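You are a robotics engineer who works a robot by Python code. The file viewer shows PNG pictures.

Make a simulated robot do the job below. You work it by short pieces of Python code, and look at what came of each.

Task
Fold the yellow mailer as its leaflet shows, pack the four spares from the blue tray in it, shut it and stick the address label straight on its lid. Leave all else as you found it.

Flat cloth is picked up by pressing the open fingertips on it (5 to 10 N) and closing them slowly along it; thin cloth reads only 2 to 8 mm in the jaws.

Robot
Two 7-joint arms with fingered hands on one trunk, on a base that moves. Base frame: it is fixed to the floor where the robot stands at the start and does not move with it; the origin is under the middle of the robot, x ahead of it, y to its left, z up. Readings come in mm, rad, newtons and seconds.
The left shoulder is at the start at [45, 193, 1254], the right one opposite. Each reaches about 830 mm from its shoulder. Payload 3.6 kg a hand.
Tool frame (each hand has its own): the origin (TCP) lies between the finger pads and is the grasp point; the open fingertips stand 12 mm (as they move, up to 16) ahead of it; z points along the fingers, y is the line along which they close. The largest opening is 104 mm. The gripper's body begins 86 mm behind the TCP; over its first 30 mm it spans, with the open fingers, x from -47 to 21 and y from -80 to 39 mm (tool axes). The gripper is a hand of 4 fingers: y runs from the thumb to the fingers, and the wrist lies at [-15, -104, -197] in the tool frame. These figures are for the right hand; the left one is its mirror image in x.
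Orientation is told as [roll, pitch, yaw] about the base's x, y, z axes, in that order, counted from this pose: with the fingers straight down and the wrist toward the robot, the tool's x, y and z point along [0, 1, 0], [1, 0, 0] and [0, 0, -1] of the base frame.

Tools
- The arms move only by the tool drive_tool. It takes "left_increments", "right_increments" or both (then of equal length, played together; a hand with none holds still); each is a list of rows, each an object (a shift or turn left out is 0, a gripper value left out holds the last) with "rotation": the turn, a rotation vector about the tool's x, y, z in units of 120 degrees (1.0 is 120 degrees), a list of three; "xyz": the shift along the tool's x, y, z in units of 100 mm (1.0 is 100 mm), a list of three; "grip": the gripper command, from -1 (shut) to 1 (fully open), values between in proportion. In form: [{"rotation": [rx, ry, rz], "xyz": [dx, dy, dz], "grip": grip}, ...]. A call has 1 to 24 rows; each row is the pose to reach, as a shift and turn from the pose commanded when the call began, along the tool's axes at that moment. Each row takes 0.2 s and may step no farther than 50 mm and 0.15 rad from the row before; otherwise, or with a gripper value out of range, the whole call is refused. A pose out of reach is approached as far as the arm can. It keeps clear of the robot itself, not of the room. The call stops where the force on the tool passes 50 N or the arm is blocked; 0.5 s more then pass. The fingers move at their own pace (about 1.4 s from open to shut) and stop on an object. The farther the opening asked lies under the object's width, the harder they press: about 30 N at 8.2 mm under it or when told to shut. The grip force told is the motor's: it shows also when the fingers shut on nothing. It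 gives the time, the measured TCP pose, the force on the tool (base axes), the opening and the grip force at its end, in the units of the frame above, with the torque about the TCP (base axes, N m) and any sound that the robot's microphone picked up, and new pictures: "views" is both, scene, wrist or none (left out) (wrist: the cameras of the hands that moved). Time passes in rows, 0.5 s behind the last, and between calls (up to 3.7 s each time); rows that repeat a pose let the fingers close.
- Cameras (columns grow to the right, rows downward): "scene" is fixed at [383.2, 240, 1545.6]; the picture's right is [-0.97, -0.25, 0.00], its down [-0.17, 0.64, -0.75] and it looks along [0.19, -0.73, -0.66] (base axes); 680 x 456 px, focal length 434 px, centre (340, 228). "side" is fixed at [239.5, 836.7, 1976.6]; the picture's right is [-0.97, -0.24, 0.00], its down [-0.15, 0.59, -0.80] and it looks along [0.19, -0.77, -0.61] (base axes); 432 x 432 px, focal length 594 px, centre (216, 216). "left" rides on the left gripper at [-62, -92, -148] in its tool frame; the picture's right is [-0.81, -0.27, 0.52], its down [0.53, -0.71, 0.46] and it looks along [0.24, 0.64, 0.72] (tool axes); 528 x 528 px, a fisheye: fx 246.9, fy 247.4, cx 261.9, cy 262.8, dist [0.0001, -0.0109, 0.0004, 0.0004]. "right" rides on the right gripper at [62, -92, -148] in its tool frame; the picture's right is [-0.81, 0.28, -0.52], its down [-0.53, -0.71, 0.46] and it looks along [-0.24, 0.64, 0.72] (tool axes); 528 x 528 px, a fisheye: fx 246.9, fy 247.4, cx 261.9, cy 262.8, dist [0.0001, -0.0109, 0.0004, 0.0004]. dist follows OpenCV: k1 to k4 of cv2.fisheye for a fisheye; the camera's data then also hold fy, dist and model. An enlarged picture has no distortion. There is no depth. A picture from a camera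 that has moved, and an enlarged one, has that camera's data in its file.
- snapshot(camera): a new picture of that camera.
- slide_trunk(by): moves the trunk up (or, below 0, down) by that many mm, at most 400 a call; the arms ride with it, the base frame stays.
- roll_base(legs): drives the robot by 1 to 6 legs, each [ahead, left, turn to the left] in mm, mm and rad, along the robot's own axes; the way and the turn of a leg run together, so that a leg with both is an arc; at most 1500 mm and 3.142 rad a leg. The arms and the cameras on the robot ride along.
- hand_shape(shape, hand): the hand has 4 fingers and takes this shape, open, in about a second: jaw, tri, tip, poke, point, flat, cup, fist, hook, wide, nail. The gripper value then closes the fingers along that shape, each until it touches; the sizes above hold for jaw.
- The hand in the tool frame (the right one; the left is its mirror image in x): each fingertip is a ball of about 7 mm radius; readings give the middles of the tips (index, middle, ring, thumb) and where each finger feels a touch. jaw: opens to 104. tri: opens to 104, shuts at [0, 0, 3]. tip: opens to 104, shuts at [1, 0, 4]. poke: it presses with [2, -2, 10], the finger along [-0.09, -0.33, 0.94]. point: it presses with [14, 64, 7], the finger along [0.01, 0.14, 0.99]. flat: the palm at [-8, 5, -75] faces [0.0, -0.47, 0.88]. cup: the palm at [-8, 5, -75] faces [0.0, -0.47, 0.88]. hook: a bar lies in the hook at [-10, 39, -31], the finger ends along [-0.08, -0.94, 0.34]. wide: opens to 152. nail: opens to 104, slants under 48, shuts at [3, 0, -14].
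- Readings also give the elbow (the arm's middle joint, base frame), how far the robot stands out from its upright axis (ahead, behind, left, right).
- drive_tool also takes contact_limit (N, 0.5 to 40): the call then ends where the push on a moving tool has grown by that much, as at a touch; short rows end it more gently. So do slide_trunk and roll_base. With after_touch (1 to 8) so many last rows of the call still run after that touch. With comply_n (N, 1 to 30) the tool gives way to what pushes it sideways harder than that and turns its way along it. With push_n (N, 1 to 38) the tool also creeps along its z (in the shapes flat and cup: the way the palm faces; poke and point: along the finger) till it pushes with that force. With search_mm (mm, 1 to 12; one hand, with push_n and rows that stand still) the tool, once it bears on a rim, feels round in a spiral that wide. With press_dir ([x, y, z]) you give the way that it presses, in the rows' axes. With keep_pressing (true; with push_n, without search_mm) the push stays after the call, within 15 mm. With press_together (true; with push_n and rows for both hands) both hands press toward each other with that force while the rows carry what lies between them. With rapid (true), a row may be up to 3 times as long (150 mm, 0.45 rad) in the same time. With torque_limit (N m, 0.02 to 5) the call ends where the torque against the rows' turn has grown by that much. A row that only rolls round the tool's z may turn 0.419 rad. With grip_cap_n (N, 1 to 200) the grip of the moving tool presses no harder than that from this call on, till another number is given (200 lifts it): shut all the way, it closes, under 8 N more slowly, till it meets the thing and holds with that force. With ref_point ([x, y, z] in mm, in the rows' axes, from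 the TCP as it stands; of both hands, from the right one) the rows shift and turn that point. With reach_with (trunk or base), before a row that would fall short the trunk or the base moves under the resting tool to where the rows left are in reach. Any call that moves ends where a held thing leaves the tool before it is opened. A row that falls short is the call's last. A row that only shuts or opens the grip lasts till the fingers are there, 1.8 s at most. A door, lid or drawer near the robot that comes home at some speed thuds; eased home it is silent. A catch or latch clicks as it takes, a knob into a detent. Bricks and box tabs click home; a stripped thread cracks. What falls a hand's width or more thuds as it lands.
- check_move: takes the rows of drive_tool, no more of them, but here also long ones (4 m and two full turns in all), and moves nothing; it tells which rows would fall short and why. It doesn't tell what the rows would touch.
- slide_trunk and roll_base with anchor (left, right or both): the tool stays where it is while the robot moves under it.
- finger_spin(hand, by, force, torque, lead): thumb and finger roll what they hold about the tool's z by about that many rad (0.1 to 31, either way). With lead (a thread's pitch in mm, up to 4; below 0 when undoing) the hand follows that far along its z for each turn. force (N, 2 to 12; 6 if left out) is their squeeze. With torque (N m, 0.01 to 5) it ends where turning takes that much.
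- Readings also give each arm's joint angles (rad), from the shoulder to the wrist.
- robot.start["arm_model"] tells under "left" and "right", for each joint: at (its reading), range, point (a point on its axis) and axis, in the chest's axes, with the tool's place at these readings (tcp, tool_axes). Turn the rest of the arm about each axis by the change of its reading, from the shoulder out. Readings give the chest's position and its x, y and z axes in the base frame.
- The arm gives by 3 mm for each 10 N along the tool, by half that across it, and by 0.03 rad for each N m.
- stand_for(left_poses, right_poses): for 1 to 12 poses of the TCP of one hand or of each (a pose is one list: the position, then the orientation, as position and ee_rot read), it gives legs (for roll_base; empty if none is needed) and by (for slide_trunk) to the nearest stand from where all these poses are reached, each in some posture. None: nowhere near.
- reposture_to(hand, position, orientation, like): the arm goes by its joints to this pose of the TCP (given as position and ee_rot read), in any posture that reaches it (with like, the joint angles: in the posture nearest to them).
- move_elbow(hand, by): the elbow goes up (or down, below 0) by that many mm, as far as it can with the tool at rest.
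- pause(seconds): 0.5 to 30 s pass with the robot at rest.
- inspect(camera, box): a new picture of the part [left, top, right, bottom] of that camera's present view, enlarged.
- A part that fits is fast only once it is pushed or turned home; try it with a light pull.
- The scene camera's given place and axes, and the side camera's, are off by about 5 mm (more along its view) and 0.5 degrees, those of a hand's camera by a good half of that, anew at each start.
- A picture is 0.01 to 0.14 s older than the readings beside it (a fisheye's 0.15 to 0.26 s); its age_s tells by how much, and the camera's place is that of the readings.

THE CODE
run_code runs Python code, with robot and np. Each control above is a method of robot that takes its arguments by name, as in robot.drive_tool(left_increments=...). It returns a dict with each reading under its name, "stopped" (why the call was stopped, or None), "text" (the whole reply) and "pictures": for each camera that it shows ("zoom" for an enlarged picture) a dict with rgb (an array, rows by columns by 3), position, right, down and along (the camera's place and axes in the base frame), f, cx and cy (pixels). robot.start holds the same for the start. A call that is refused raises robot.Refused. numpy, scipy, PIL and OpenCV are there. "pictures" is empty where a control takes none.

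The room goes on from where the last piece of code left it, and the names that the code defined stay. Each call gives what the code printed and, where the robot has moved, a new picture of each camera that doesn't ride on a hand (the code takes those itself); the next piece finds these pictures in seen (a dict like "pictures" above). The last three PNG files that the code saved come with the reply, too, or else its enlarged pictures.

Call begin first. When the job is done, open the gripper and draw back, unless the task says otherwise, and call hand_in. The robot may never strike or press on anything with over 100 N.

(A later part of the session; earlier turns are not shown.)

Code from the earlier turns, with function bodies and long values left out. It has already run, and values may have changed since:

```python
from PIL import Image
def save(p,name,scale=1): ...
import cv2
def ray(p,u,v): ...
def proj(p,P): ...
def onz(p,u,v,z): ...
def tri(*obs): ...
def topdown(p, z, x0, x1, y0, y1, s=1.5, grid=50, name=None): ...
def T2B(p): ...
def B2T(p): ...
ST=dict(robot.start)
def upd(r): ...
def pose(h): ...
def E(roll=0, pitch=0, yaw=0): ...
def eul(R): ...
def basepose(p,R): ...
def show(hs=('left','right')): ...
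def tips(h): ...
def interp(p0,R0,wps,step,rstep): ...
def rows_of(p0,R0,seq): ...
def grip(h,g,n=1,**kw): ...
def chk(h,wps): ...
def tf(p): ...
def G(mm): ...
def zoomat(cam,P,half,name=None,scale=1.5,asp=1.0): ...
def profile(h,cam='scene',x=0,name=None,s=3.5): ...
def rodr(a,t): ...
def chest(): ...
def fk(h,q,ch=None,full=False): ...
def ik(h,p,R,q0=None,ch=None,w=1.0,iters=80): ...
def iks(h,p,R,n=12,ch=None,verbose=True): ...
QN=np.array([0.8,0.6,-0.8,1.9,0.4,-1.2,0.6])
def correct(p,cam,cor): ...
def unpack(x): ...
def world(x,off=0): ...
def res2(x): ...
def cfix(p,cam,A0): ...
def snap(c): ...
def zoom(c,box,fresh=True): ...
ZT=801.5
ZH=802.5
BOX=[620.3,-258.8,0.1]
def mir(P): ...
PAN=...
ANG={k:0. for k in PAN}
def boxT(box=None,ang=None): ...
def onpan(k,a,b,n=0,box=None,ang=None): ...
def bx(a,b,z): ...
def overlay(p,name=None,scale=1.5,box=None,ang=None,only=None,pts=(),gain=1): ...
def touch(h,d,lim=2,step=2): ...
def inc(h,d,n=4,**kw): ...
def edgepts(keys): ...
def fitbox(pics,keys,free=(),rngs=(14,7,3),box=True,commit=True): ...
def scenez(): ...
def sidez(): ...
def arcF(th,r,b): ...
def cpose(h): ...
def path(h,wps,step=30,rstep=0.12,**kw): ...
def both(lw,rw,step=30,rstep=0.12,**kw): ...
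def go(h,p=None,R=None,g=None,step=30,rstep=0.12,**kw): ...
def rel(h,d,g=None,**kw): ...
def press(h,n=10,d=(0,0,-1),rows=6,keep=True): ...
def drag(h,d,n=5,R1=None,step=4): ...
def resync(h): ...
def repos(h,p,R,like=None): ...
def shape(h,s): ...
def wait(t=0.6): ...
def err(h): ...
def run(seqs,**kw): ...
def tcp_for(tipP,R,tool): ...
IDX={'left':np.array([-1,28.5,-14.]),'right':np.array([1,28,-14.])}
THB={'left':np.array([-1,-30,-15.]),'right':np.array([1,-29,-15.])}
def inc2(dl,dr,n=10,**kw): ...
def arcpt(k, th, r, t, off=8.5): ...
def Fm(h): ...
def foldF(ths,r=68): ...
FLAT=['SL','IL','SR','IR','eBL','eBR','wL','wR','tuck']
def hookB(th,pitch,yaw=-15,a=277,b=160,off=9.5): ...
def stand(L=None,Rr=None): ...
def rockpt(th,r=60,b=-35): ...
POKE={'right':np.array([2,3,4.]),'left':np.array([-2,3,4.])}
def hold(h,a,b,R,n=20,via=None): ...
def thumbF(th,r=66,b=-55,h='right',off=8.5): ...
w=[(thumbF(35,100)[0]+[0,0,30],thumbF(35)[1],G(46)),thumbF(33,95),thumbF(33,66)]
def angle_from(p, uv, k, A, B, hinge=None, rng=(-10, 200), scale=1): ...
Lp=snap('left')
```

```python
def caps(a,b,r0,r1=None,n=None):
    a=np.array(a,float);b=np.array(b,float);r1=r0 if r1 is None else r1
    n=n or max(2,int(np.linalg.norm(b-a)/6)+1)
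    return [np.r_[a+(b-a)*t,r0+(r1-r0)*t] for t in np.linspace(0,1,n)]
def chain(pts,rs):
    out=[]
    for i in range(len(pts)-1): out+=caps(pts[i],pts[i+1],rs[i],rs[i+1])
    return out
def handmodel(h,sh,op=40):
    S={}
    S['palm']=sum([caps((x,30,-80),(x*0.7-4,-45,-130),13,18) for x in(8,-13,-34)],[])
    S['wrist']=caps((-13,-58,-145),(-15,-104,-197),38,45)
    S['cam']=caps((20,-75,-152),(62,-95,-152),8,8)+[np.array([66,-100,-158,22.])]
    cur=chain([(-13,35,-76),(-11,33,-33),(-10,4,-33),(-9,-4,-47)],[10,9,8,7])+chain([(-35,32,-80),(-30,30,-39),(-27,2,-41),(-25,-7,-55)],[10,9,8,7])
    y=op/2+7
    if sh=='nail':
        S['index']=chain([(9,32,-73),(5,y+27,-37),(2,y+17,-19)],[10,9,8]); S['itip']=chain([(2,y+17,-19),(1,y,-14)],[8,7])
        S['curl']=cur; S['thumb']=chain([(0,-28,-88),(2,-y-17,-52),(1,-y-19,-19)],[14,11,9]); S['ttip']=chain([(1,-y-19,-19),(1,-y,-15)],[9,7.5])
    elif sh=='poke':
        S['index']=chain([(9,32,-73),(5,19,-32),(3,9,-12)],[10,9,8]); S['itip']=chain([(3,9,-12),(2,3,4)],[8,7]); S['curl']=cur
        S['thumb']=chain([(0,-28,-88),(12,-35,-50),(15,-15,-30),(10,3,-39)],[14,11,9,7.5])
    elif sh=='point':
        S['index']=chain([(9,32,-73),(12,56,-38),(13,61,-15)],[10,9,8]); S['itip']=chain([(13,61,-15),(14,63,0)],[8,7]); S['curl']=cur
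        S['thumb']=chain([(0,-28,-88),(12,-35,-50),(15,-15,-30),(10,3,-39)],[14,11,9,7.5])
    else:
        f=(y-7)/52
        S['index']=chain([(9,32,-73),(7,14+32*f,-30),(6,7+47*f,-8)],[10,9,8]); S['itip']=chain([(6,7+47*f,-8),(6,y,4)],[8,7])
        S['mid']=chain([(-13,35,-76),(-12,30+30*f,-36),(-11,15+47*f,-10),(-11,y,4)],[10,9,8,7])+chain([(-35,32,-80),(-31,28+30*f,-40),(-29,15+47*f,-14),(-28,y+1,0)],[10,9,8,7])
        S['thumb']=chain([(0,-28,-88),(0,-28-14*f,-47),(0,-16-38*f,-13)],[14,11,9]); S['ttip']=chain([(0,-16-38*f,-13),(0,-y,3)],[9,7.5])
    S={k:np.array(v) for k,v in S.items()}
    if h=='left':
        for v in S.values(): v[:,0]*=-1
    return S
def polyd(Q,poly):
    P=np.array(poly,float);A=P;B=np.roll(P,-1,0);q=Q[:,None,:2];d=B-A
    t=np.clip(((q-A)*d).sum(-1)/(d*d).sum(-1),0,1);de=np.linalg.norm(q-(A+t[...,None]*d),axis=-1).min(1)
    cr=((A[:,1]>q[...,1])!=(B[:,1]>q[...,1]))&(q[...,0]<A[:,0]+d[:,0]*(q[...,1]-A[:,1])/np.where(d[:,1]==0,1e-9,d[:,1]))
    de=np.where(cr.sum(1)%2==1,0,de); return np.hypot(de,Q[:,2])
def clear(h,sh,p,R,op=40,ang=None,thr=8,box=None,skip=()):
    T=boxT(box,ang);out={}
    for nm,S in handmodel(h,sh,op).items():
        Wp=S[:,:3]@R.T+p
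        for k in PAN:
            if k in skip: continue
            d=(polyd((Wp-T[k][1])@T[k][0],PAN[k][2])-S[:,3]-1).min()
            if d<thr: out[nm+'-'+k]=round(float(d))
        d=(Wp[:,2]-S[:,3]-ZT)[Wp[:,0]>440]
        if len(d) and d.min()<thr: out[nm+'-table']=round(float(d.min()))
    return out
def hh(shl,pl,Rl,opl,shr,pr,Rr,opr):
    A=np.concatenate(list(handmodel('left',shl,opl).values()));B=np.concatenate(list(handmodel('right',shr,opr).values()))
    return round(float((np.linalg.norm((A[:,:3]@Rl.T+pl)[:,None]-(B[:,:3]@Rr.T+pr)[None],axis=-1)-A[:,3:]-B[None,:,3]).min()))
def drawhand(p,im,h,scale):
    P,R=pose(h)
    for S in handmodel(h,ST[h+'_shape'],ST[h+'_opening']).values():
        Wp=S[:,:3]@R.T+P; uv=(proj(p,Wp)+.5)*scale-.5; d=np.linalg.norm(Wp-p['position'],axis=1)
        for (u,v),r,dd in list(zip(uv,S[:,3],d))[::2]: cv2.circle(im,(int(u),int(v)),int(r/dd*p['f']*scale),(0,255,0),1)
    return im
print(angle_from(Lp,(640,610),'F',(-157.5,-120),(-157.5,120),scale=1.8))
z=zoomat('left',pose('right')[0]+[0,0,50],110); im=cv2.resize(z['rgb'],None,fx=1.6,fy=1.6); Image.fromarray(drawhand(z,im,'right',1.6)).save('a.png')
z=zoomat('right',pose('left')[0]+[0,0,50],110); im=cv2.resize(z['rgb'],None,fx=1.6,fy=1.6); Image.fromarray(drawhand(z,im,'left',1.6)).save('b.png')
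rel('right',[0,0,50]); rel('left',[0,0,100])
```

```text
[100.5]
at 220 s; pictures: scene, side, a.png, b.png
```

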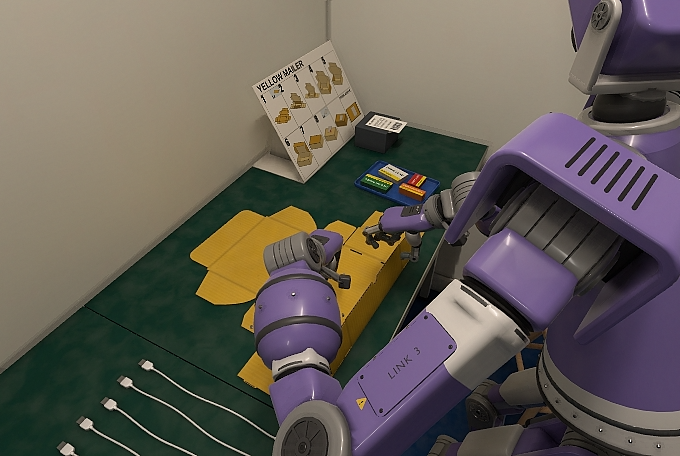

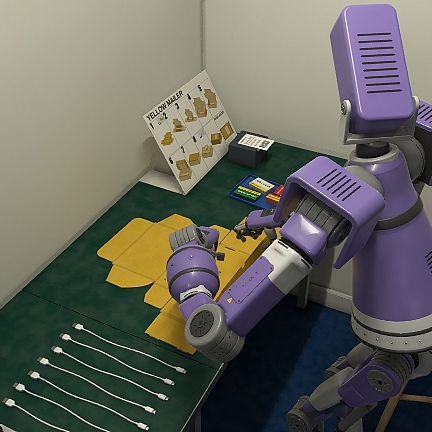

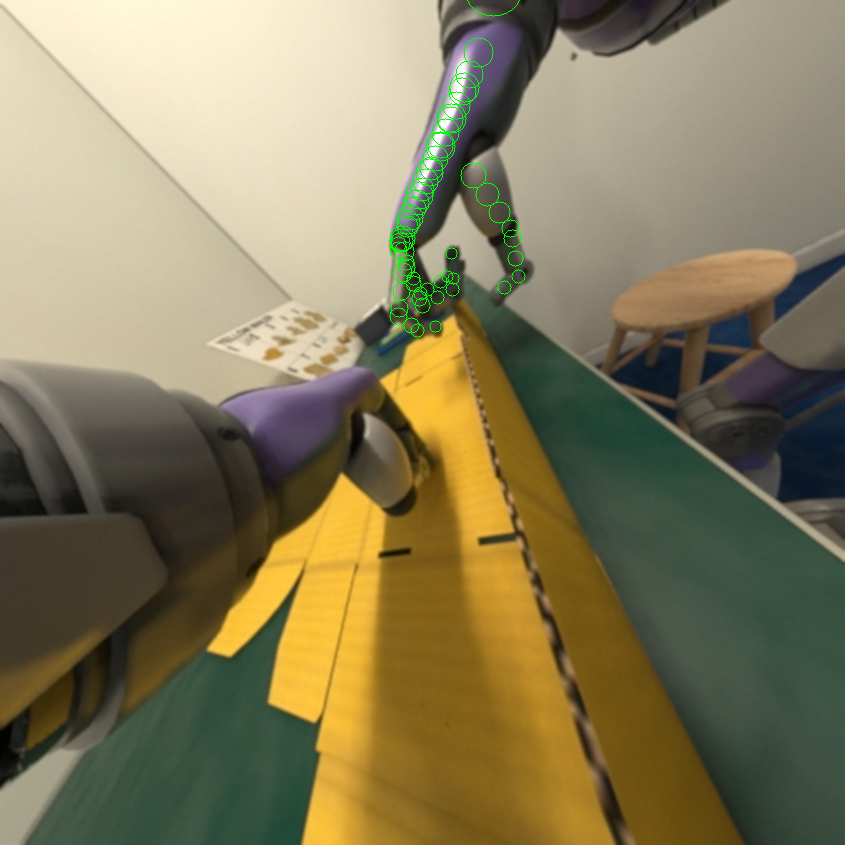

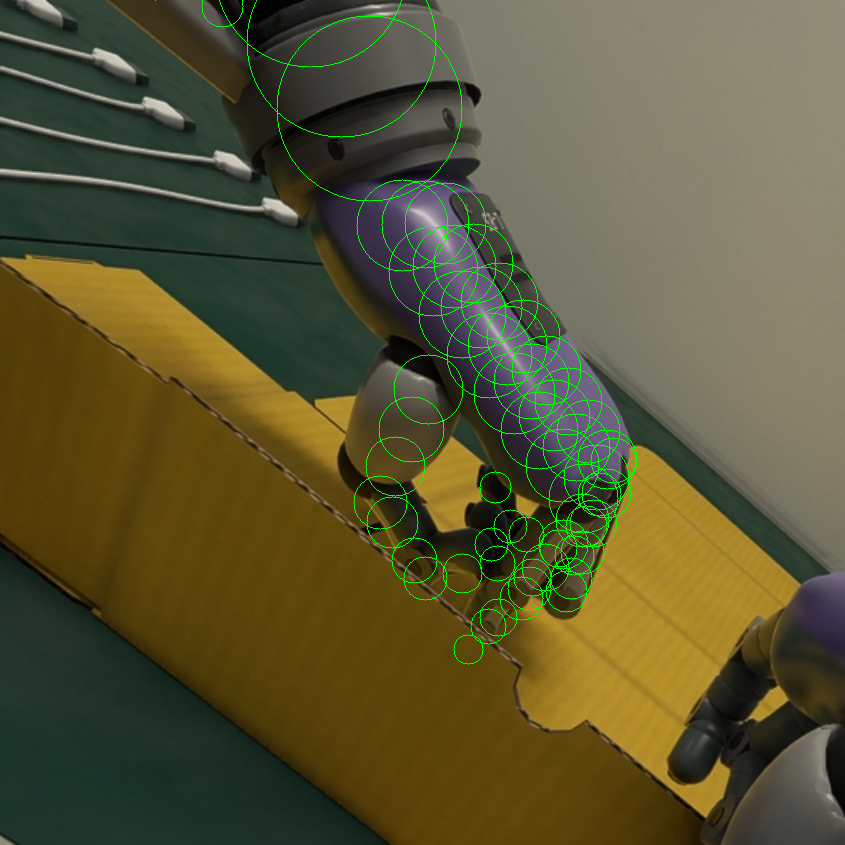

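```python
ANG['F']=100.5
TILT=[0.,0.,0.]  # lift of front crease (mm), nose-up angle (deg), roll (deg)
def boxT(box=None,ang=None):
    box=BOX if box is None else box; A=dict(ANG); A.update(ang or {})
    Rz=rodr(np.array([0,0,1.]),np.radians(box[2])); Rt=rodr(np.array([0,1.,0]),np.radians(A.get('phi',TILT[1])))@rodr(np.array([1.,0,0]),np.radians(A.get('rho',TILT[2]))); f=np.array([-79,0,0.])
    T={'base':(Rz@Rt,np.array([box[0],box[1],ZH+A.get('dz',TILT[0])])+Rz@(f-Rt@f))}
    for k,(par,hg,poly) in PAN.items():
        if par is None: continue
        Rp,tp=T[par]; pt=np.array([*hg[0],0.]); Ri=rodr(np.array([*hg[1],0.]),np.radians(A[k]))
        T[k]=(Rp@Ri,Rp@(pt-Ri@pt)+tp)
    return T
go('left',[780,-20,950],E(0,8,-40)); shape('left','nail'); grip('left',G(46))
shape('right','jaw')
Rg=E(0,9,BOX[2]); Pg=onpan('F',-79-57,10)
path('right',[(Pg+[5,0,50],Rg,G(40)),(Pg+[5,0,45],Rg)]); err('right')
go('right',Pg,Rg,step=10); 
r=grip('right',-1,grip_cap_n=15); show('right'); print(r.get('right_touch'))
rel('right',[0,0,130],step=8); wait(0.8); show('right')
TILT[:]=[130,16.3,0]; ANG['F']=100.5-16.3
overlay(snap('left'),'a.png',1.8); overlay(sidez(),'b.png',2);
```

```text
right meas-cmd [-0.6 -0.2  3. ]
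right p [ 521.7 -242.7  859.2] eul [ 0.1  9.2 -3.3] F [ 0.5  0.8 -0.4] open 0.2 gF 14.6 jaw q [0.55, 0.02, -0.97, 1.99, -0.15, -1.75, 0.73]
[[5.2, 0.2, 3.9], [-10.7, -0.5, 4.0], [-27.0, 0.0, 0.4], [-0.4, -3.1, 2.8]]
right p [ 523.  -242.7  988.8] eul [ 0.1  9.1 -3.3] F [-1.  -0.4 -0.2] open 0.2 gF 14.4 jaw q [1.29, 0.13, -1.28, 2.17, 0.58, -2.01, 1.38]
at 236 s; pictures: scene, side, a.png, b.png
```

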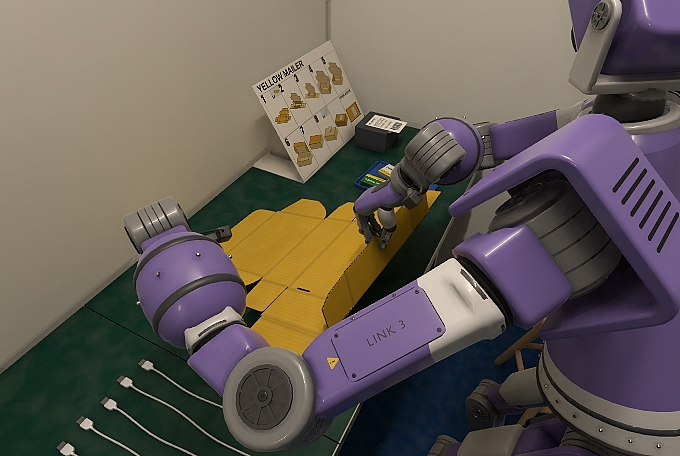

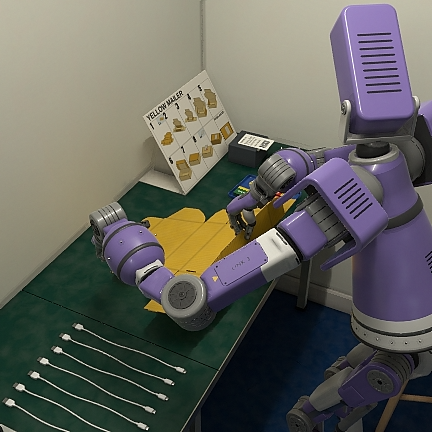

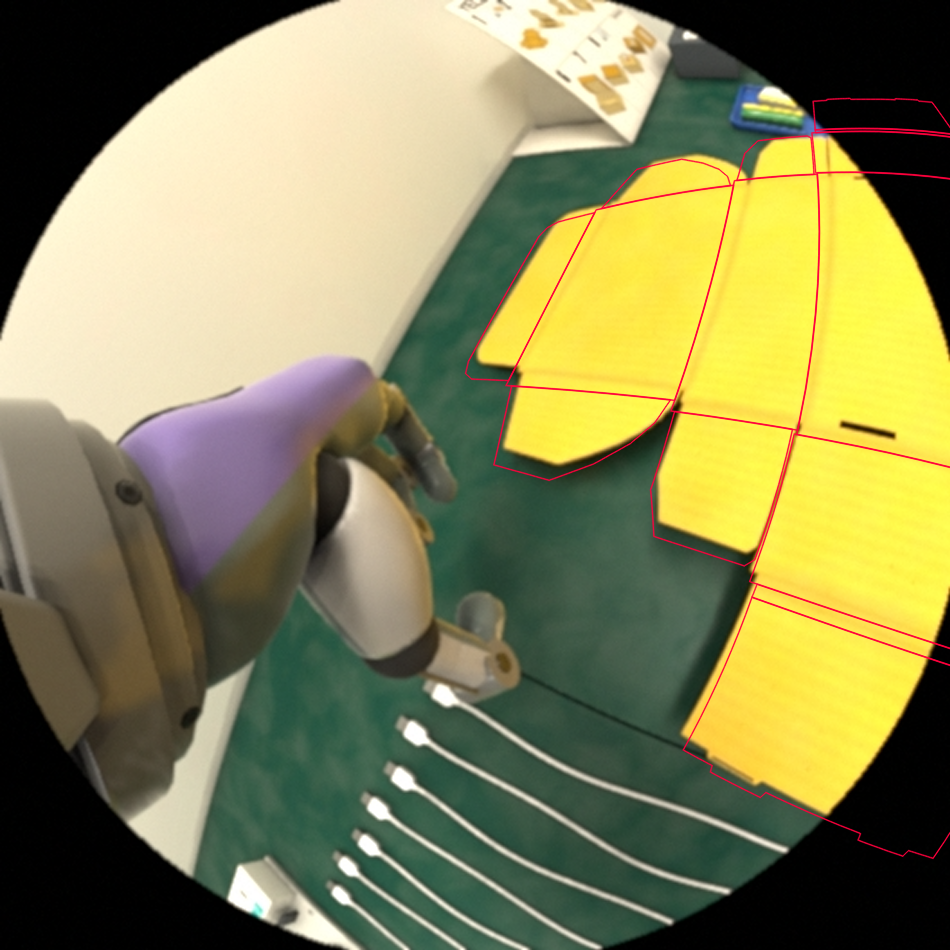

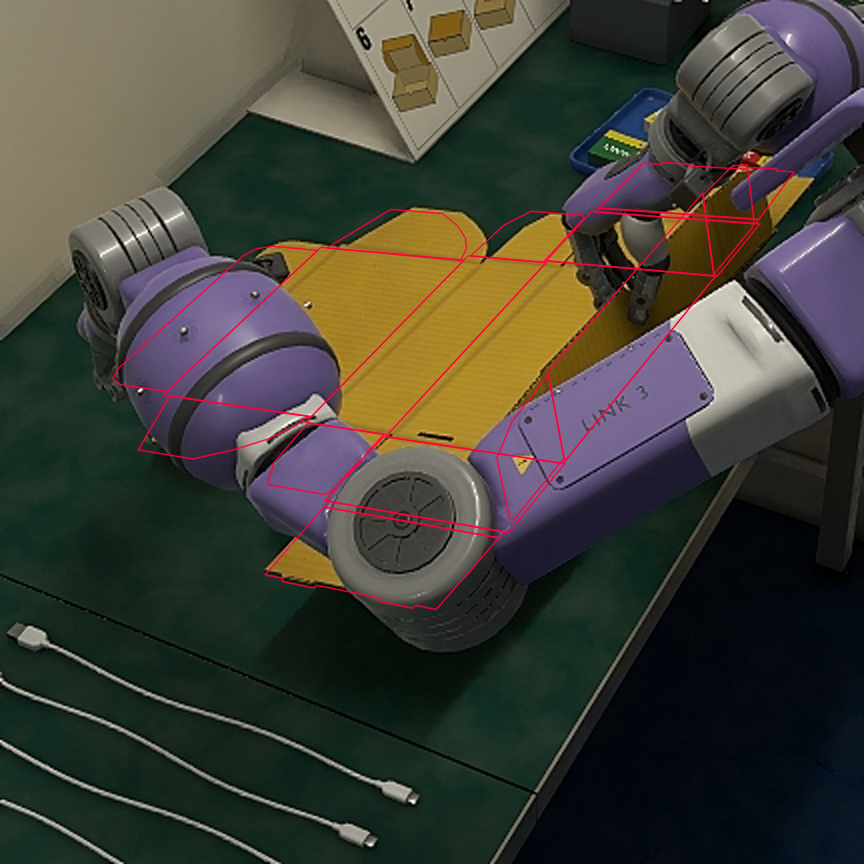

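```python
ANG['phi'],ANG['dz'],ANG['rho']=16.3,130,0
BOX[2]=-5
pics=[scenez(),sidez(),snap('left'),snap('right')]
fitbox(pics,FLAT,free=['phi','dz','rho','B','SL','SR'],rngs=(18,10,5,3))
print(onpan('wL',282,181.5),onpan('wL',277,160),onpan('tuck',385,80),onpan('tuck',385,-80))
overlay(pics[2],'a.png',1.8); overlay(pics[0],'b.png',1.5);
```

```text
fit [ 581.8 -257.    -5.7   17.7  132.7    0.1    1.7    0.1   -0. ] n [60, 55, 64, 71] rms 0.7
[ 865.2 -102.7  831.8] [ 858.3 -123.6  833.1] [ 953.7 -213.5  803.3] [ 937.9 -372.7  803.1]
at 236 s; pictures: a.png, b.png
```

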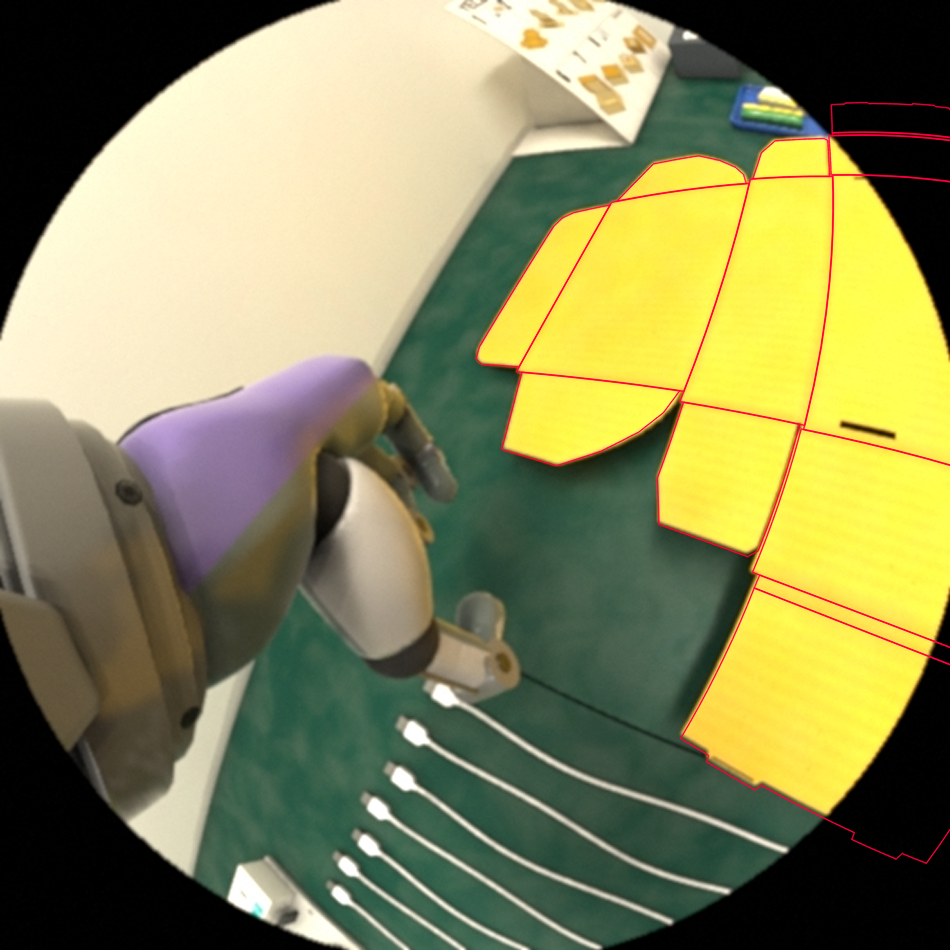

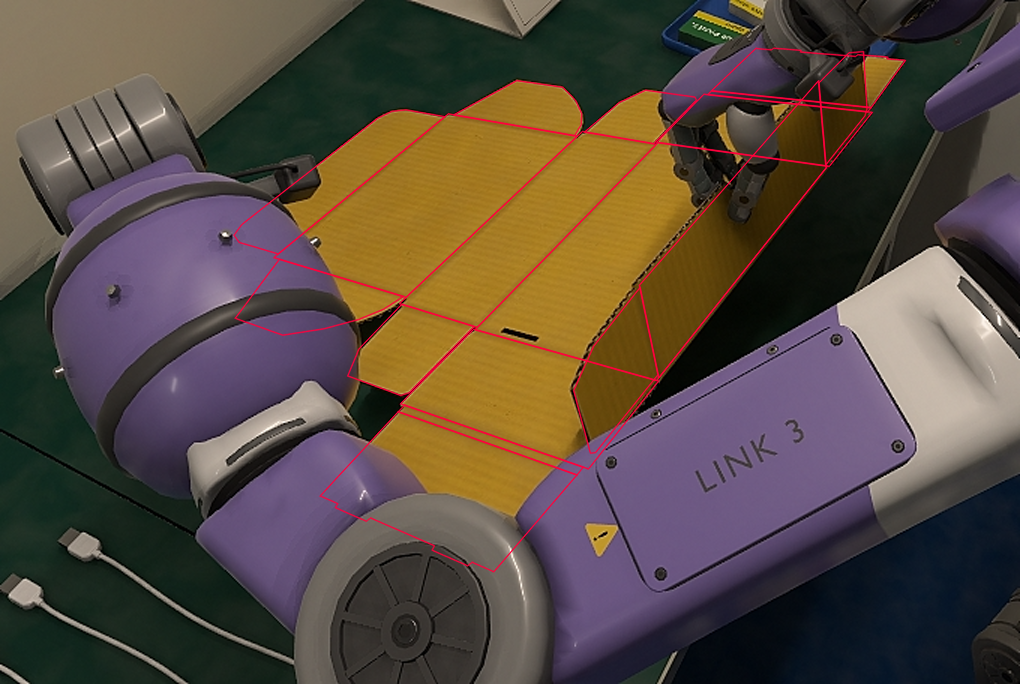

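```python
import itertools
FL={'phi':0,'dz':0,'rho':0,'F':92}
res_=[]
for ro,pi,ya,a,b in itertools.product((-20,-10,0,10),(0,10,20),(-25,-40,-55),(274,278),(160,168)):
    R=E(ro,pi,ya); P=tcp_for(onpan('wL',a,b,-10.5),R,IDX['left'])
    c=clear('left','nail',P,R,46,thr=30); c.pop('itip-table',None); t=c.pop('itip-wL',30)
    P2=tcp_for(onpan('wL',a,b,-9,ang={**FL,'B':8}),R,IDX['left']); c2=clear('left','nail',P2,R,46,ang={**FL,'B':8},thr=30); t2=c2.pop('itip-wL',30); c2.pop('itip-table',None)
    res_.append((min(c.values()),min(c2.values()),t,t2,ro,pi,ya,a,b,min(c,key=c.get),P,R))
res_.sort(key=lambda x:-min(x[0],x[1])-0.5*min(x[2],0))
for x in res_[:14]:
    q,e,mg,_=ik('left',x[-2],x[-1]); print(x[:-2],round(e,1),round(mg,2))
```

```text
(-2, -1, 0, 2, -10, 20, -25, 278, 168, 'curl-wL') 0.0 0.65
(-2, 0, 0, 2, 0, 20, -25, 278, 168, 'ttip-wL') 0.0 0.8
(-2, 1, 0, 2, 10, 20, -25, 278, 168, 'index-wL') 0.0 0.87
(-3, -1, -1, 2, -20, 20, -40, 278, 168, 'index-wL') 36.1 0.0
(-4, -3, 0, 2, -20, 20, -25, 278, 168, 'curl-wL') 0.0 0.38
(-3, -2, -2, 1, -10, 10, -25, 278, 168, 'curl-wL') 0.0 0.91
(-4, 0, -1, 2, -10, 20, -40, 278, 168, 'index-wL') 0.9 0.18
(-3, 0, -3, 1, 0, 10, -25, 278, 168, 'index-wL') 0.0 1.03
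(-4, -3, -2, 1, -20, 10, -25, 278, 168, 'curl-wL') 0.0 0.73
(-4, -3, -2, 2, -10, 20, -25, 274, 168, 'index-wL') 0.0 0.7
(-5, -5, -1, 2, -20, 20, -25, 274, 168, 'curl-wL') 0.0 0.48
(-5, -5, -1, 2, -20, 20, -25, 278, 160, 'curl-wL') 0.0 0.42
(-5, -3, -1, 2, -20, 20, -40, 278, 160, 'index-wL') 34.0 0.0
(-5, -3, -1, 2, -10, 20, -25, 278, 160, 'ttip-wL') 0.0 0.66
at 236 s; pictures: none, as the robot has not moved
```

```python
def Ry(t): return rodr(boxT(ang={'phi':0,'rho':0})['base'][0][:,1],np.radians(t))
res_=[]
for ro,pi,ya,(a,b) in itertools.product((-15,0,15),(-15,-25,-35),(-35,-50,-65),((222,166),(232,170),(210,158))):
    R=E(ro,pi,ya); P=tcp_for(onpan('wL',a,b,-10.5),R,THB['left'])
    c=clear('left','nail',P,R,46,thr=30); t=c.pop('ttip-wL',30); m=[min(c.values())]; nm=[min(c,key=c.get)]; ts=[t]; PR=[(P,R)]
    for th in(15,40,65):
        R2=Ry(-0.8*th)@R; A={**FL,'B':th}
        P2=tcp_for(onpan('wL',a,b,-9,ang=A),R2,THB['left']); c2=clear('left','nail',P2,R2,46,ang=A,thr=30); ts.append(c2.pop('ttip-wL',30)); m.append(min(c2.values())); nm.append(min(c2,key=c2.get)); PR.append((P2,R2))
    res_.append((m,ts,ro,pi,ya,a,b,nm,PR))
res_.sort(key=lambda x:-min(x[0]))
for x in res_[:12]:
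    print(x[:-1],[(round(o[1]),round(o[2],2)) for o in [ik('left',*pr) for pr in x[-1]]])
```

```text
([7, 3, 3, 2], [2, 1, 0, 0], -15, -35, -50, 222, 166, ['thumb-wL', 'thumb-wL', 'thumb-wL', 'thumb-wL']) [(0, np.float64(0.71)), (0, np.float64(0.59)), (0, np.float64(0.66)), (0, np.float64(0.56))]
([6, 3, 2, 2], [2, 1, 1, 1], -15, -35, -50, 210, 158, ['thumb-wL', 'thumb-wL', 'thumb-wL', 'thumb-wL']) [(0, np.float64(0.77)), (0, np.float64(0.7)), (0, np.float64(0.64)), (0, np.float64(0.55))]
([6, 3, 3, 2], [2, 1, 0, 0], -15, -35, -65, 222, 166, ['thumb-wL', 'thumb-wL', 'thumb-wL', 'thumb-wL']) [(24, np.float64(0.0)), (26, np.float64(0.25)), (0, np.float64(0.63)), (0, np.float64(0.62))]
([5, 3, 2, 2], [2, 1, 1, 1], -15, -35, -65, 210, 158, ['thumb-wL', 'thumb-wL', 'thumb-wL', 'thumb-wL']) [(2, np.float64(0.19)), (12, np.float64(0.25)), (0, np.float64(0.65)), (0, np.float64(0.63))]
([5, 3, 3, 2], [2, 1, 0, 0], 0, -35, -65, 222, 166, ['cam-IL', 'thumb-wL', 'thumb-wL', 'thumb-wL']) [(0, np.float64(0.79)), (0, np.float64(0.7)), (0, np.float64(0.67)), (0, np.float64(0.56))]
([5, 3, 2, 2], [2, 1, 1, 1], 0, -35, -65, 210, 158, ['cam-IL', 'thumb-wL', 'thumb-wL', 'thumb-wL']) [(0, np.float64(0.79)), (0, np.float64(0.72)), (0, np.float64(0.65)), (0, np.float64(0.54))]
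([7, 2, 1, 1], [2, 1, 0, 0], -15, -35, -35, 222, 166, ['thumb-wL', 'thumb-wL', 'thumb-wL', 'thumb-wL']) [(0, np.float64(0.74)), (0, np.float64(0.62)), (0, np.float64(0.52)), (0, np.float64(0.41))]
([5, 2, 2, 1], [2, 1, 0, 1], -15, -35, -65, 232, 170, ['thumb-wL', 'thumb-wL', 'thumb-wL', 'thumb-wL']) [(39, np.float64(0.0)), (37, np.float64(0.13)), (0, np.float64(0.62)), (0, np.float64(0.62))]
([3, 1, 1, 0], [2, 1, 0, 0], -15, -25, -65, 222, 166, ['thumb-wL', 'thumb-wL', 'thumb-wL', 'thumb-wL']) [(12, np.float64(0.33)), (8, np.float64(0.37)), (0, np.float64(0.8)), (0, np.float64(0.75))]
([3, 1, 0, 0], [2, 1, 1, 1], -15, -25, -65, 210, 158, ['thumb-wL', 'thumb-wL', 'thumb-wL', 'thumb-wL']) [(0, np.float64(0.48)), (0, np.float64(0.48)), (0, np.float64(0.82)), (0, np.float64(0.73))]
([6, 2, 1, 0], [2, 1, 1, 1], -15, -35, -35, 210, 158, ['thumb-wL', 'thumb-wL', 'thumb-wL', 'thumb-wL']) [(0, np.float64(0.75)), (0, np.float64(0.61)), (0, np.float64(0.51)), (0, np.float64(1.05))]
([5, 1, 1, 0], [2, 1, 0, 1], -15, -35, -50, 232, 170, ['thumb-wL', 'thumb-wL', 'thumb-wL', 'thumb-wL']) [(0, np.float64(0.57)), (0, np.float64(0.46)), (0, np.float64(0.67)), (0, np.float64(0.58))]
at 236 s; pictures: none, as the robot has not moved
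```

```python
RH=E(-10,-27,-50); HA,HB=225,165
P=tcp_for(onpan('wL',HA,HB,-12),RH,THB['left']); d=RH[:,1].copy(); d[2]=0; d/=np.linalg.norm(d)
w=[(P-d*35+[0,0,70],RH),(P-d*32,RH),(P,RH)]
p0,R0_=cpose('left')
for p,R,_ in interp(p0,R0_,w,15,0.15): print(p,clear('left','nail',p,R,46,thr=15))
print(chk('left',w))
```

```text
[782.9 -31.7 944.5] {}
[785.9 -43.3 939. ] {}
[788.8 -55.  933.6] {}
[791.8 -66.6 928.1] {}
[794.7 -78.3 922.6] {}
[797.7 -90.  917.1] {}
[ 800.6 -101.6  911.6] {}
[ 803.6 -113.3  906.2] {}
[ 804.  -113.7  892.2] {}
[ 804.3 -114.2  878.2] {}
[ 804.7 -114.7  864.2] {'ttip-wL': 15}
[ 805.1 -115.1  850.2] {'ttip-wL': 11}
[ 805.5 -115.6  836.2] {'itip-wL': 10, 'curl-wL': 8}
[ 812.4 -123.8  836.2] {'itip-wL': 12, 'curl-wL': 10, 'ttip-wL': 9}
[ 819.2 -131.9  836.2] {'itip-wL': 14, 'curl-wL': 13, 'thumb-wL': 13, 'ttip-wL': 6}
[ 826.1 -140.1  836.2] {'curl-wL': 15, 'thumb-wL': 3, 'ttip-wL': 3}
every row is in reach
left fingertips at the last pose, as now bent (base frame): [[785.0, -338.0, 863.0], [779.0, -291.0, 876.0], [792.0, -278.0, 879.0], [760.0, -288.0, 837.0]]
at 236 s; pictures: scene, side
```

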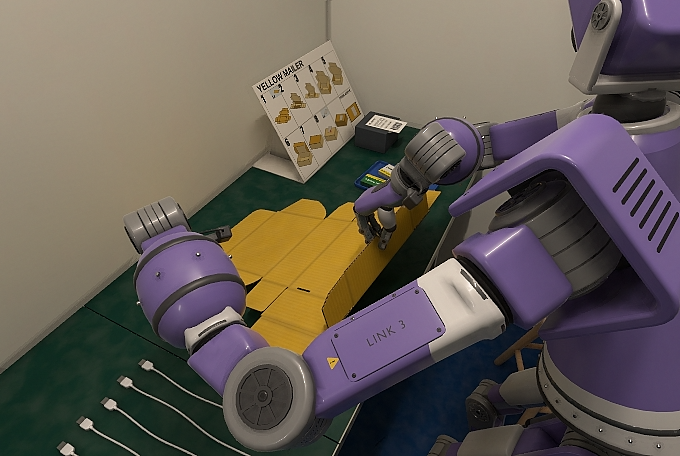

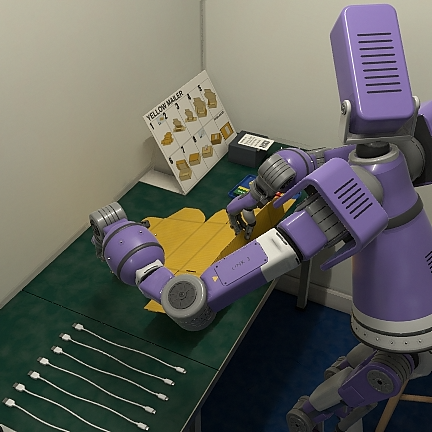

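```python
path('left',w[:1],step=20); err('left'); path('left',w[1:],step=8); err('left'); show('left'); print(ST['left_touch'])
z=zoomat('left',pose('left')[0],60,'a.png'); overlay(scenez(),'b.png');
```

```text
left meas-cmd [ 0.7 -2.5  0.8]
left meas-cmd [ 1.5 -1.4 -0.3]
left p [ 827.6 -141.5  835.9] eul [-10. -27. -50.] F [-0.4  0.1 -0.3] open 45.4 gF 0.0 nail q [0.85, 0.54, -0.24, 0.92, 1.73, -0.9, -1.26]
None
at 240 s; pictures: scene, side, a.png, b.png
```

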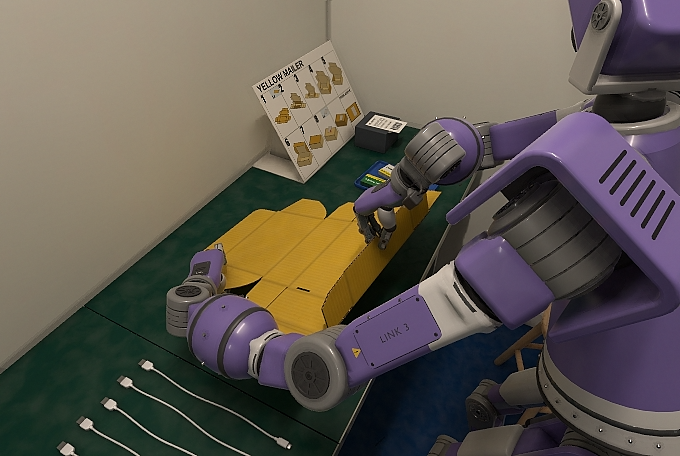

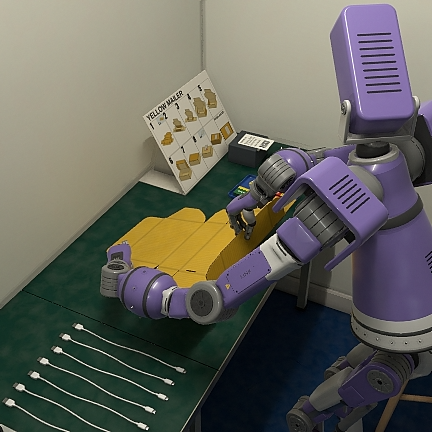

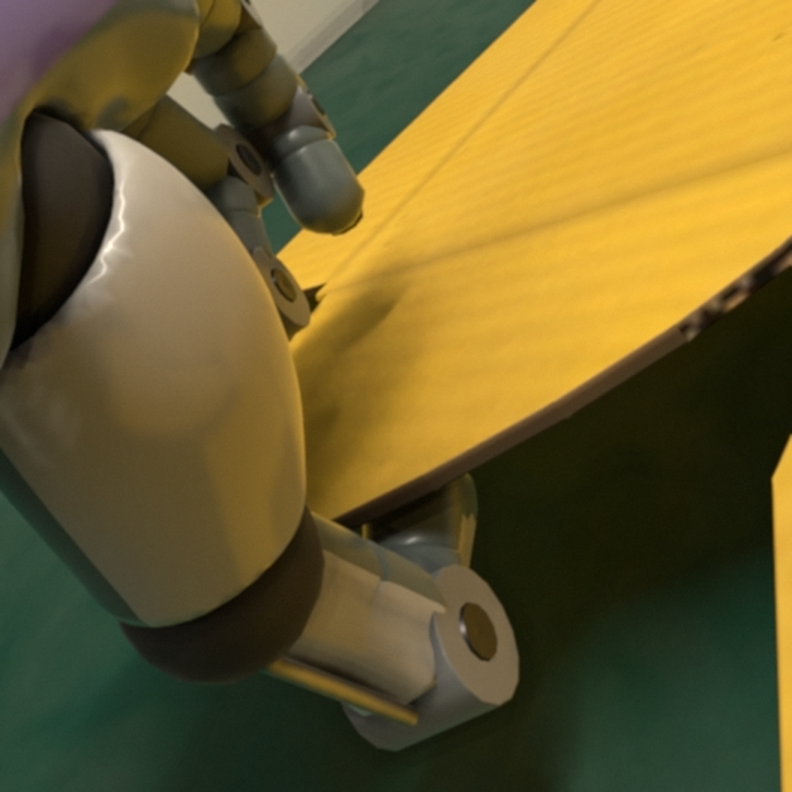

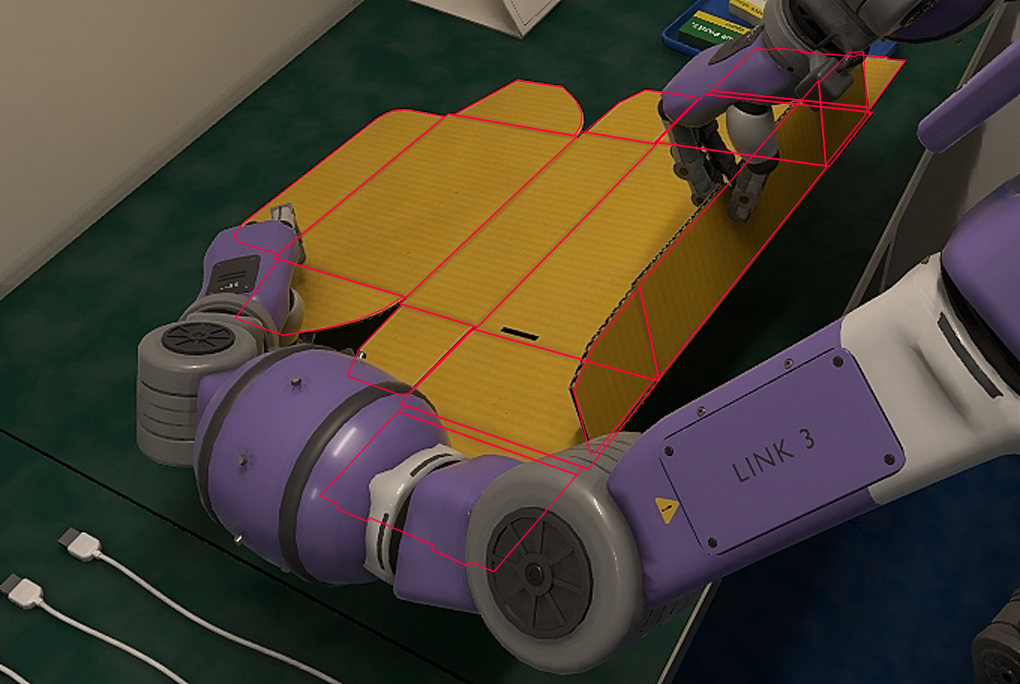

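```python
p,R=cpose('right'); e=np.array([np.cos(np.radians(BOX[2])),np.sin(np.radians(BOX[2])),0])
w=[]
for dz in (20,40,60,80,100,115,126):
    hd=np.sqrt(304**2-(90-dz)**2)-290.4
    w.append((p-e*(hd+1)+[0,0,-dz],E(0,9-dz/126*8,-3.1)))
path('right',w,step=6); show(); print(ST['left_touch'])
touch('right',[0,0,-8],lim=1.5,step=1); grip('right',G(40)); show()
rel('right',[0,0,45],step=12)
ANG.update(phi=-6,dz=0,rho=2,B=0,F=92,SL=0,SR=0); BOX[0]-=13
pics=[scenez(),sidez(),snap('left'),snap('right')]
fitbox(pics,FLAT,free=['phi','dz','rho','B','SR'],rngs=(18,10,5,3))
z=zoomat('left',pose('left')[0],60,'a.png'); overlay(pics[0],'b.png'); overlay(pics[3],'c.png',1.8);
```

```text
left p [ 827.5 -141.7  836. ] eul [-10.1 -27.2 -49.9] F [-0.   0.2 -0.3] open 45.5 gF 0.0 nail q [0.85, 0.54, -0.24, 0.91, 1.73, -0.9, -1.26]
right p [ 508.7 -243.4  863.7] eul [-0.2  1.1 -3.1] F [-0.   0.2  0.4] open 0.2 gF 15.0 jaw q [1.3, 0.22, -1.77, 2.09, 0.28, -1.67, 1.66]
[None, None, None, [-3.9, -28.4, -21.1]]
STOPPED: stopped in row 6 (right hand): the force on the tool changed by as much as was asked; the commanded pose now l
left p [ 827.5 -141.8  835.7] eul [-10.  -27.  -49.9] F [ 0.2  0.2 -0.6] open 45.8 gF 0.0 nail q [0.84, 0.54, -0.24, 0.91, 1.73, -0.9, -1.26]
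right p [ 509.3 -243.1  859.6] eul [-0.2  1.1 -3.2] F [ 0.1  0.7 -0.5] open 40.3 gF 0.0 jaw q [1.3, 0.22, -1.77, 2.08, 0.27, -1.67, 1.66]
fit [ 579.7 -258.8   -5.7   -2.4   14.4    4.     2.1    2.4] n [79, 77, 21, 74] rms 0.54
at 251 s; pictures: scene, side, a.png, b.png, c.png
```

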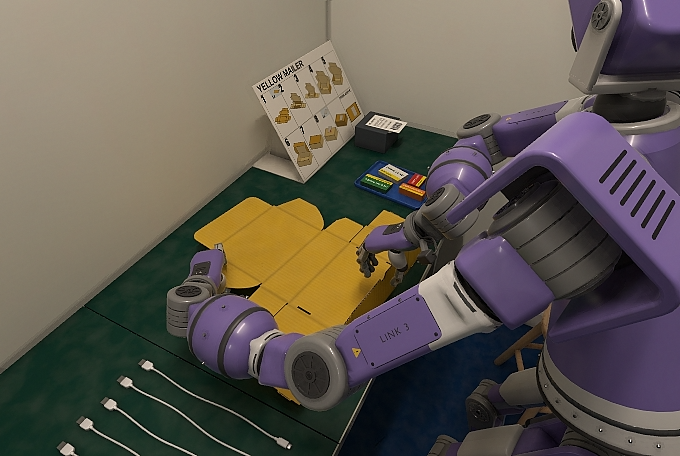

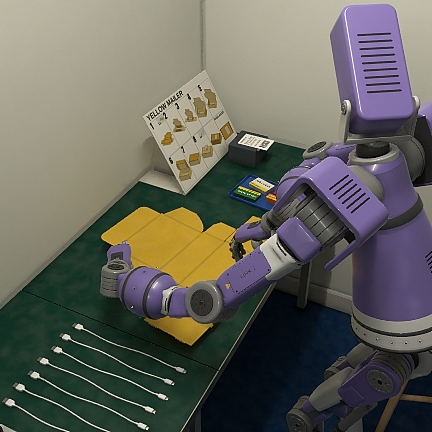

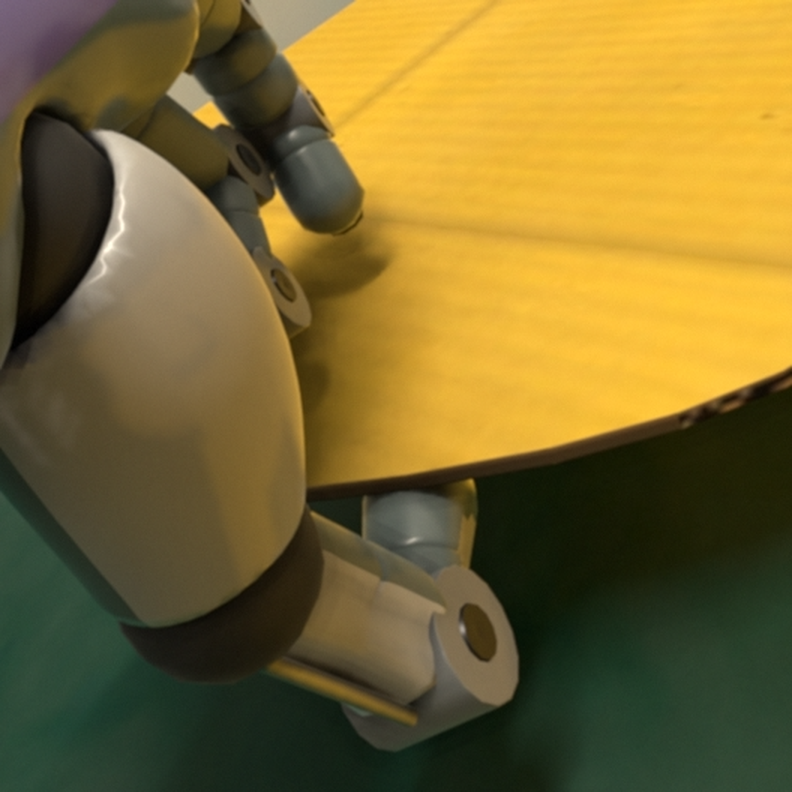

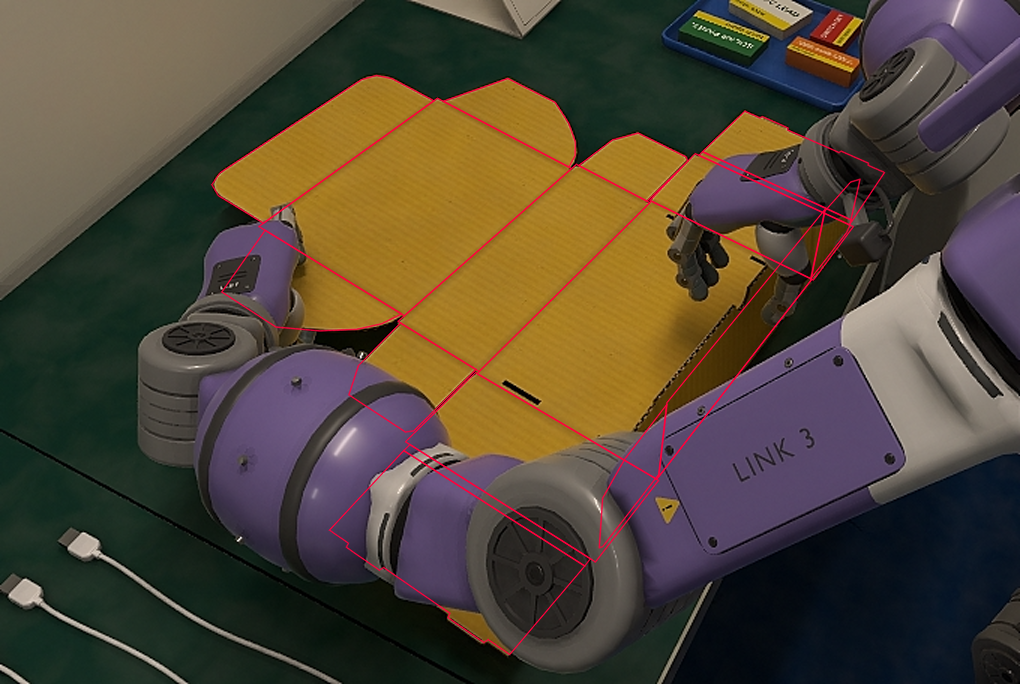

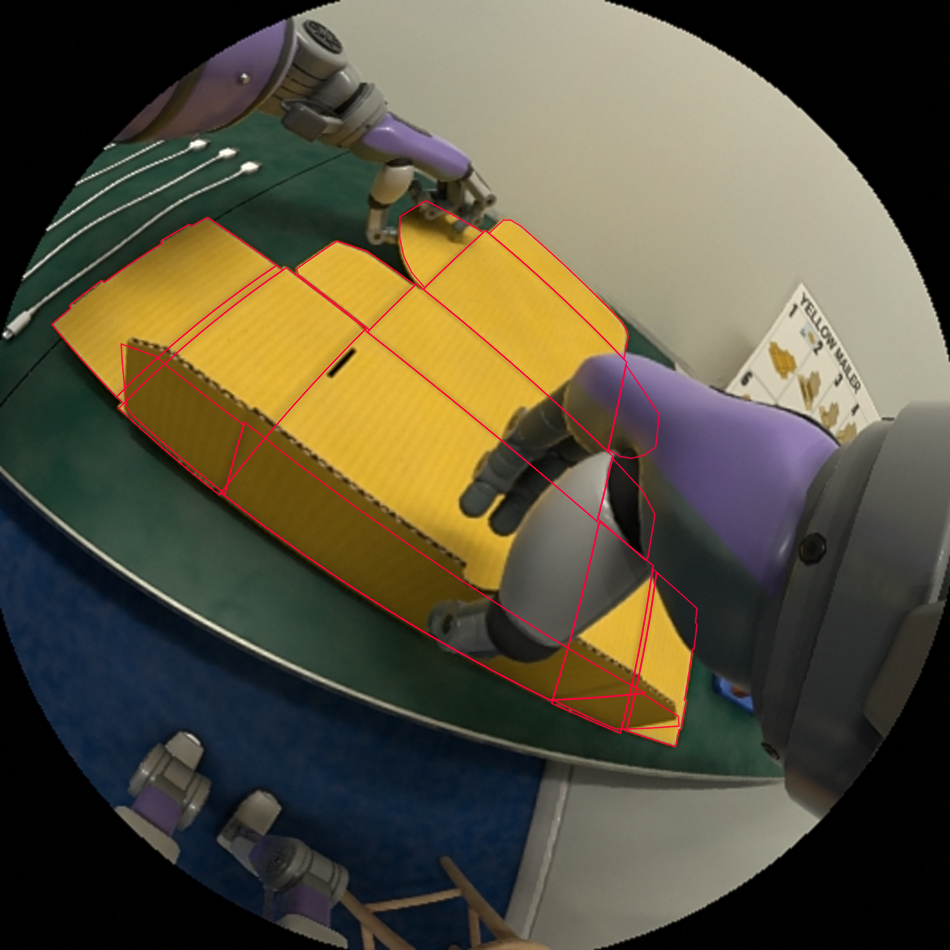

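```python
print(angle_from(pics[3],(300,445),'F',(-157.5,-120),(-157.5,120),scale=1.8))
FL={'phi':0,'dz':0,'rho':0,'F':100,'SR':0}
res_=[]
for ro,pi,ya,a,b in itertools.product((-30,-20,-10,0),(-10,-20),(30,50,70,90),(-25,-15,-5,5),(10,)):
    R=E(ro,pi,ya+BOX[2]); A={**FL,'B':128}; P=tcp_for(onpan('base',a,b,8,ang=A),R,POKE['right'])
    c=clear('right','poke',P,R,ang=A,thr=30); c.pop('itip-table',None); c.pop('itip-base',None)
    res_.append((min(c.values()),ro,pi,ya,a,b,min(c,key=c.get),P,R))
res_.sort(key=lambda x:-x[0])
for x in res_[:10]:
    q,e,mg,pts=ik('right',x[-2],x[-1],QN); print(x[:-2],round(e,1),round(mg,2),pts[3])
```

```text
[97.0]
(-2, -30, -20, 90, -5, 10, 'palm-F') 0.0 0.77 [ 310.  -620.3 1042.8]
(-8, -30, -10, 30, -25, 10, 'thumb-F') 0.0 0.49 [ 205.  -441.   942.5]
(-8, -30, -20, 90, -15, 10, 'palm-F') 0.0 0.74 [ 300.  -621.5 1037.8]
(-8, -10, -20, 30, -25, 10, 'thumb-F') 0.0 0.57 [ 200.1 -514.7  952.9]
(-8, -10, -20, 70, -25, 10, 'palm-lid') 0.0 0.69 [ 267.7 -598.3 1005.1]
(-9, -30, -10, 50, -25, 10, 'thumb-F') 0.0 0.58 [ 219.1 -508.2  953.4]
(-9, -30, -10, 70, -5, 10, 'thumb-F') 0.0 0.62 [ 256.1 -559.6  979.6]
(-9, -30, -10, 90, -15, 10, 'palm-F') 0.0 0.67 [ 281.8 -595.4 1008.8]
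(-9, -30, -20, 30, -15, 10, 'thumb-F') 0.0 0.55 [ 194.9 -457.6  942.5]
(-9, -30, -20, 70, 5, 10, 'palm-lid') 0.0 0.68 [ 245.7 -573.1  983.3]
at 251 s; pictures: none, as the robot has not moved
```

```python
ANG['F']=97; FL['F']=97
rel('right',[0,0,20]); shape('right','poke')
Rh=E(-28,-18,90+BOX[2])
def ph(z,a=-8,b=10): return tcp_for(onpan('base',a,b,z,ang=FL),Rh,POKE['right'])
zt=Rh[:,2]; 
w=[(ph(130,-20,-10),E(-15,-15,50)),(ph(90),Rh),(ph(34),Rh)]
for p,R,_ in interp(*cpose('right'),w,25,0.3): print(p,clear('right','poke',p,R,thr=10))
path('right',w,step=20); err('right'); show('right')
tl=tips('left')[3]; pl,Rl=cpose('left'); tl=pl+Rl@THB['left']
R2=Ry(-12)@RH
run({'left':interp(pl,Rl,[(tcp_for(tl-[2,0,0],R2,THB['left']),R2)],1,0.02),'right':interp(*cpose('right'),[(ph(13),Rh)],2,0.1)}); show()
touch('right',[0,0,-12],lim=4); press('right',16,rows=8); show(); print(ST['left_touch'],ST['right_touch'])
ANG.update(phi=0,dz=0,rho=0,B=16,SR=0,SL=0)
pics=[scenez(),sidez(),snap('left'),snap('right')]
fitbox(pics,FLAT,free=['B','lid','wL'],rngs=(14,8,5,3))
z=zoomat('left',pose('left')[0],60,'a.png'); overlay(pics[0],'b.png');
```

```text
[ 521.3 -250.5  928.2] {}
[ 533.6 -257.3  930.7] {}
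[ 546.  -264.1  933.3] {}
[ 558.3 -270.9  935.8] {}
[ 565.3 -261.6  915.8] {}
[ 572.2 -252.2  895.8] {}
[ 572.2 -252.2  877.2] {}
[ 572.2 -252.2  858.5] {}
[ 572.2 -252.2  839.8] {'itip-base': 8}
right meas-cmd [-0.2  2.3 -1.5]
right p [ 572.  -250.   838.3] eul [-28.  -17.9  84.2] F [-1.   0.3 -1.1] open 0.3 gF 0.0 poke q [1.44, 0.53, -1.95, 1.84, -0.24, -0.22, 0.77]
left p [ 824.7 -141.8  840.4] eul [ -0.  -35.4 -55.2] F [ 1.8  0.3 -1.7] open 46.7 gF 0.1 nail q [0.73, 0.5, -0.12, 1.01, 1.81, -0.85, -1.5]
right p [ 572.4 -249.9  818.5] eul [-28.  -17.9  84.2] F [-0.9 -0.   2.5] open 0.3 gF 0.0 poke q [1.36, 0.52, -1.92, 1.77, -0.28, -0.18, 0.75]
STOPPED: stopped in row 5 (right hand): the force on the tool changed by as much as was asked; the commanded pose now l
left p [ 824.4 -142.9  840.7] eul [  0.1 -35.4 -55.2] F [-0.2 -0.5 -2.8] open 45.4 gF 0.0 nail q [0.72, 0.5, -0.12, 1.01, 1.81, -0.85, -1.51]
right p [ 572.1 -251.5  811.4] eul [-28.4 -18.4  84.4] F [-1.4 -4.1 16.6] open 0.3 gF 0.0 poke q [1.32, 0.53, -1.89, 1.75, -0.3, -0.15, 0.74]
[None, None, None, [-2.9, -26.5, -20.2]] [[5.4, 5.5, 10.7], None, None, None]
fit [ 580.2 -260.7   -5.7   10.9    1.6   15.7] n [85, 97, 20, 9] rms 0.66
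at 263 s; pictures: scene, side, a.png, b.png
```

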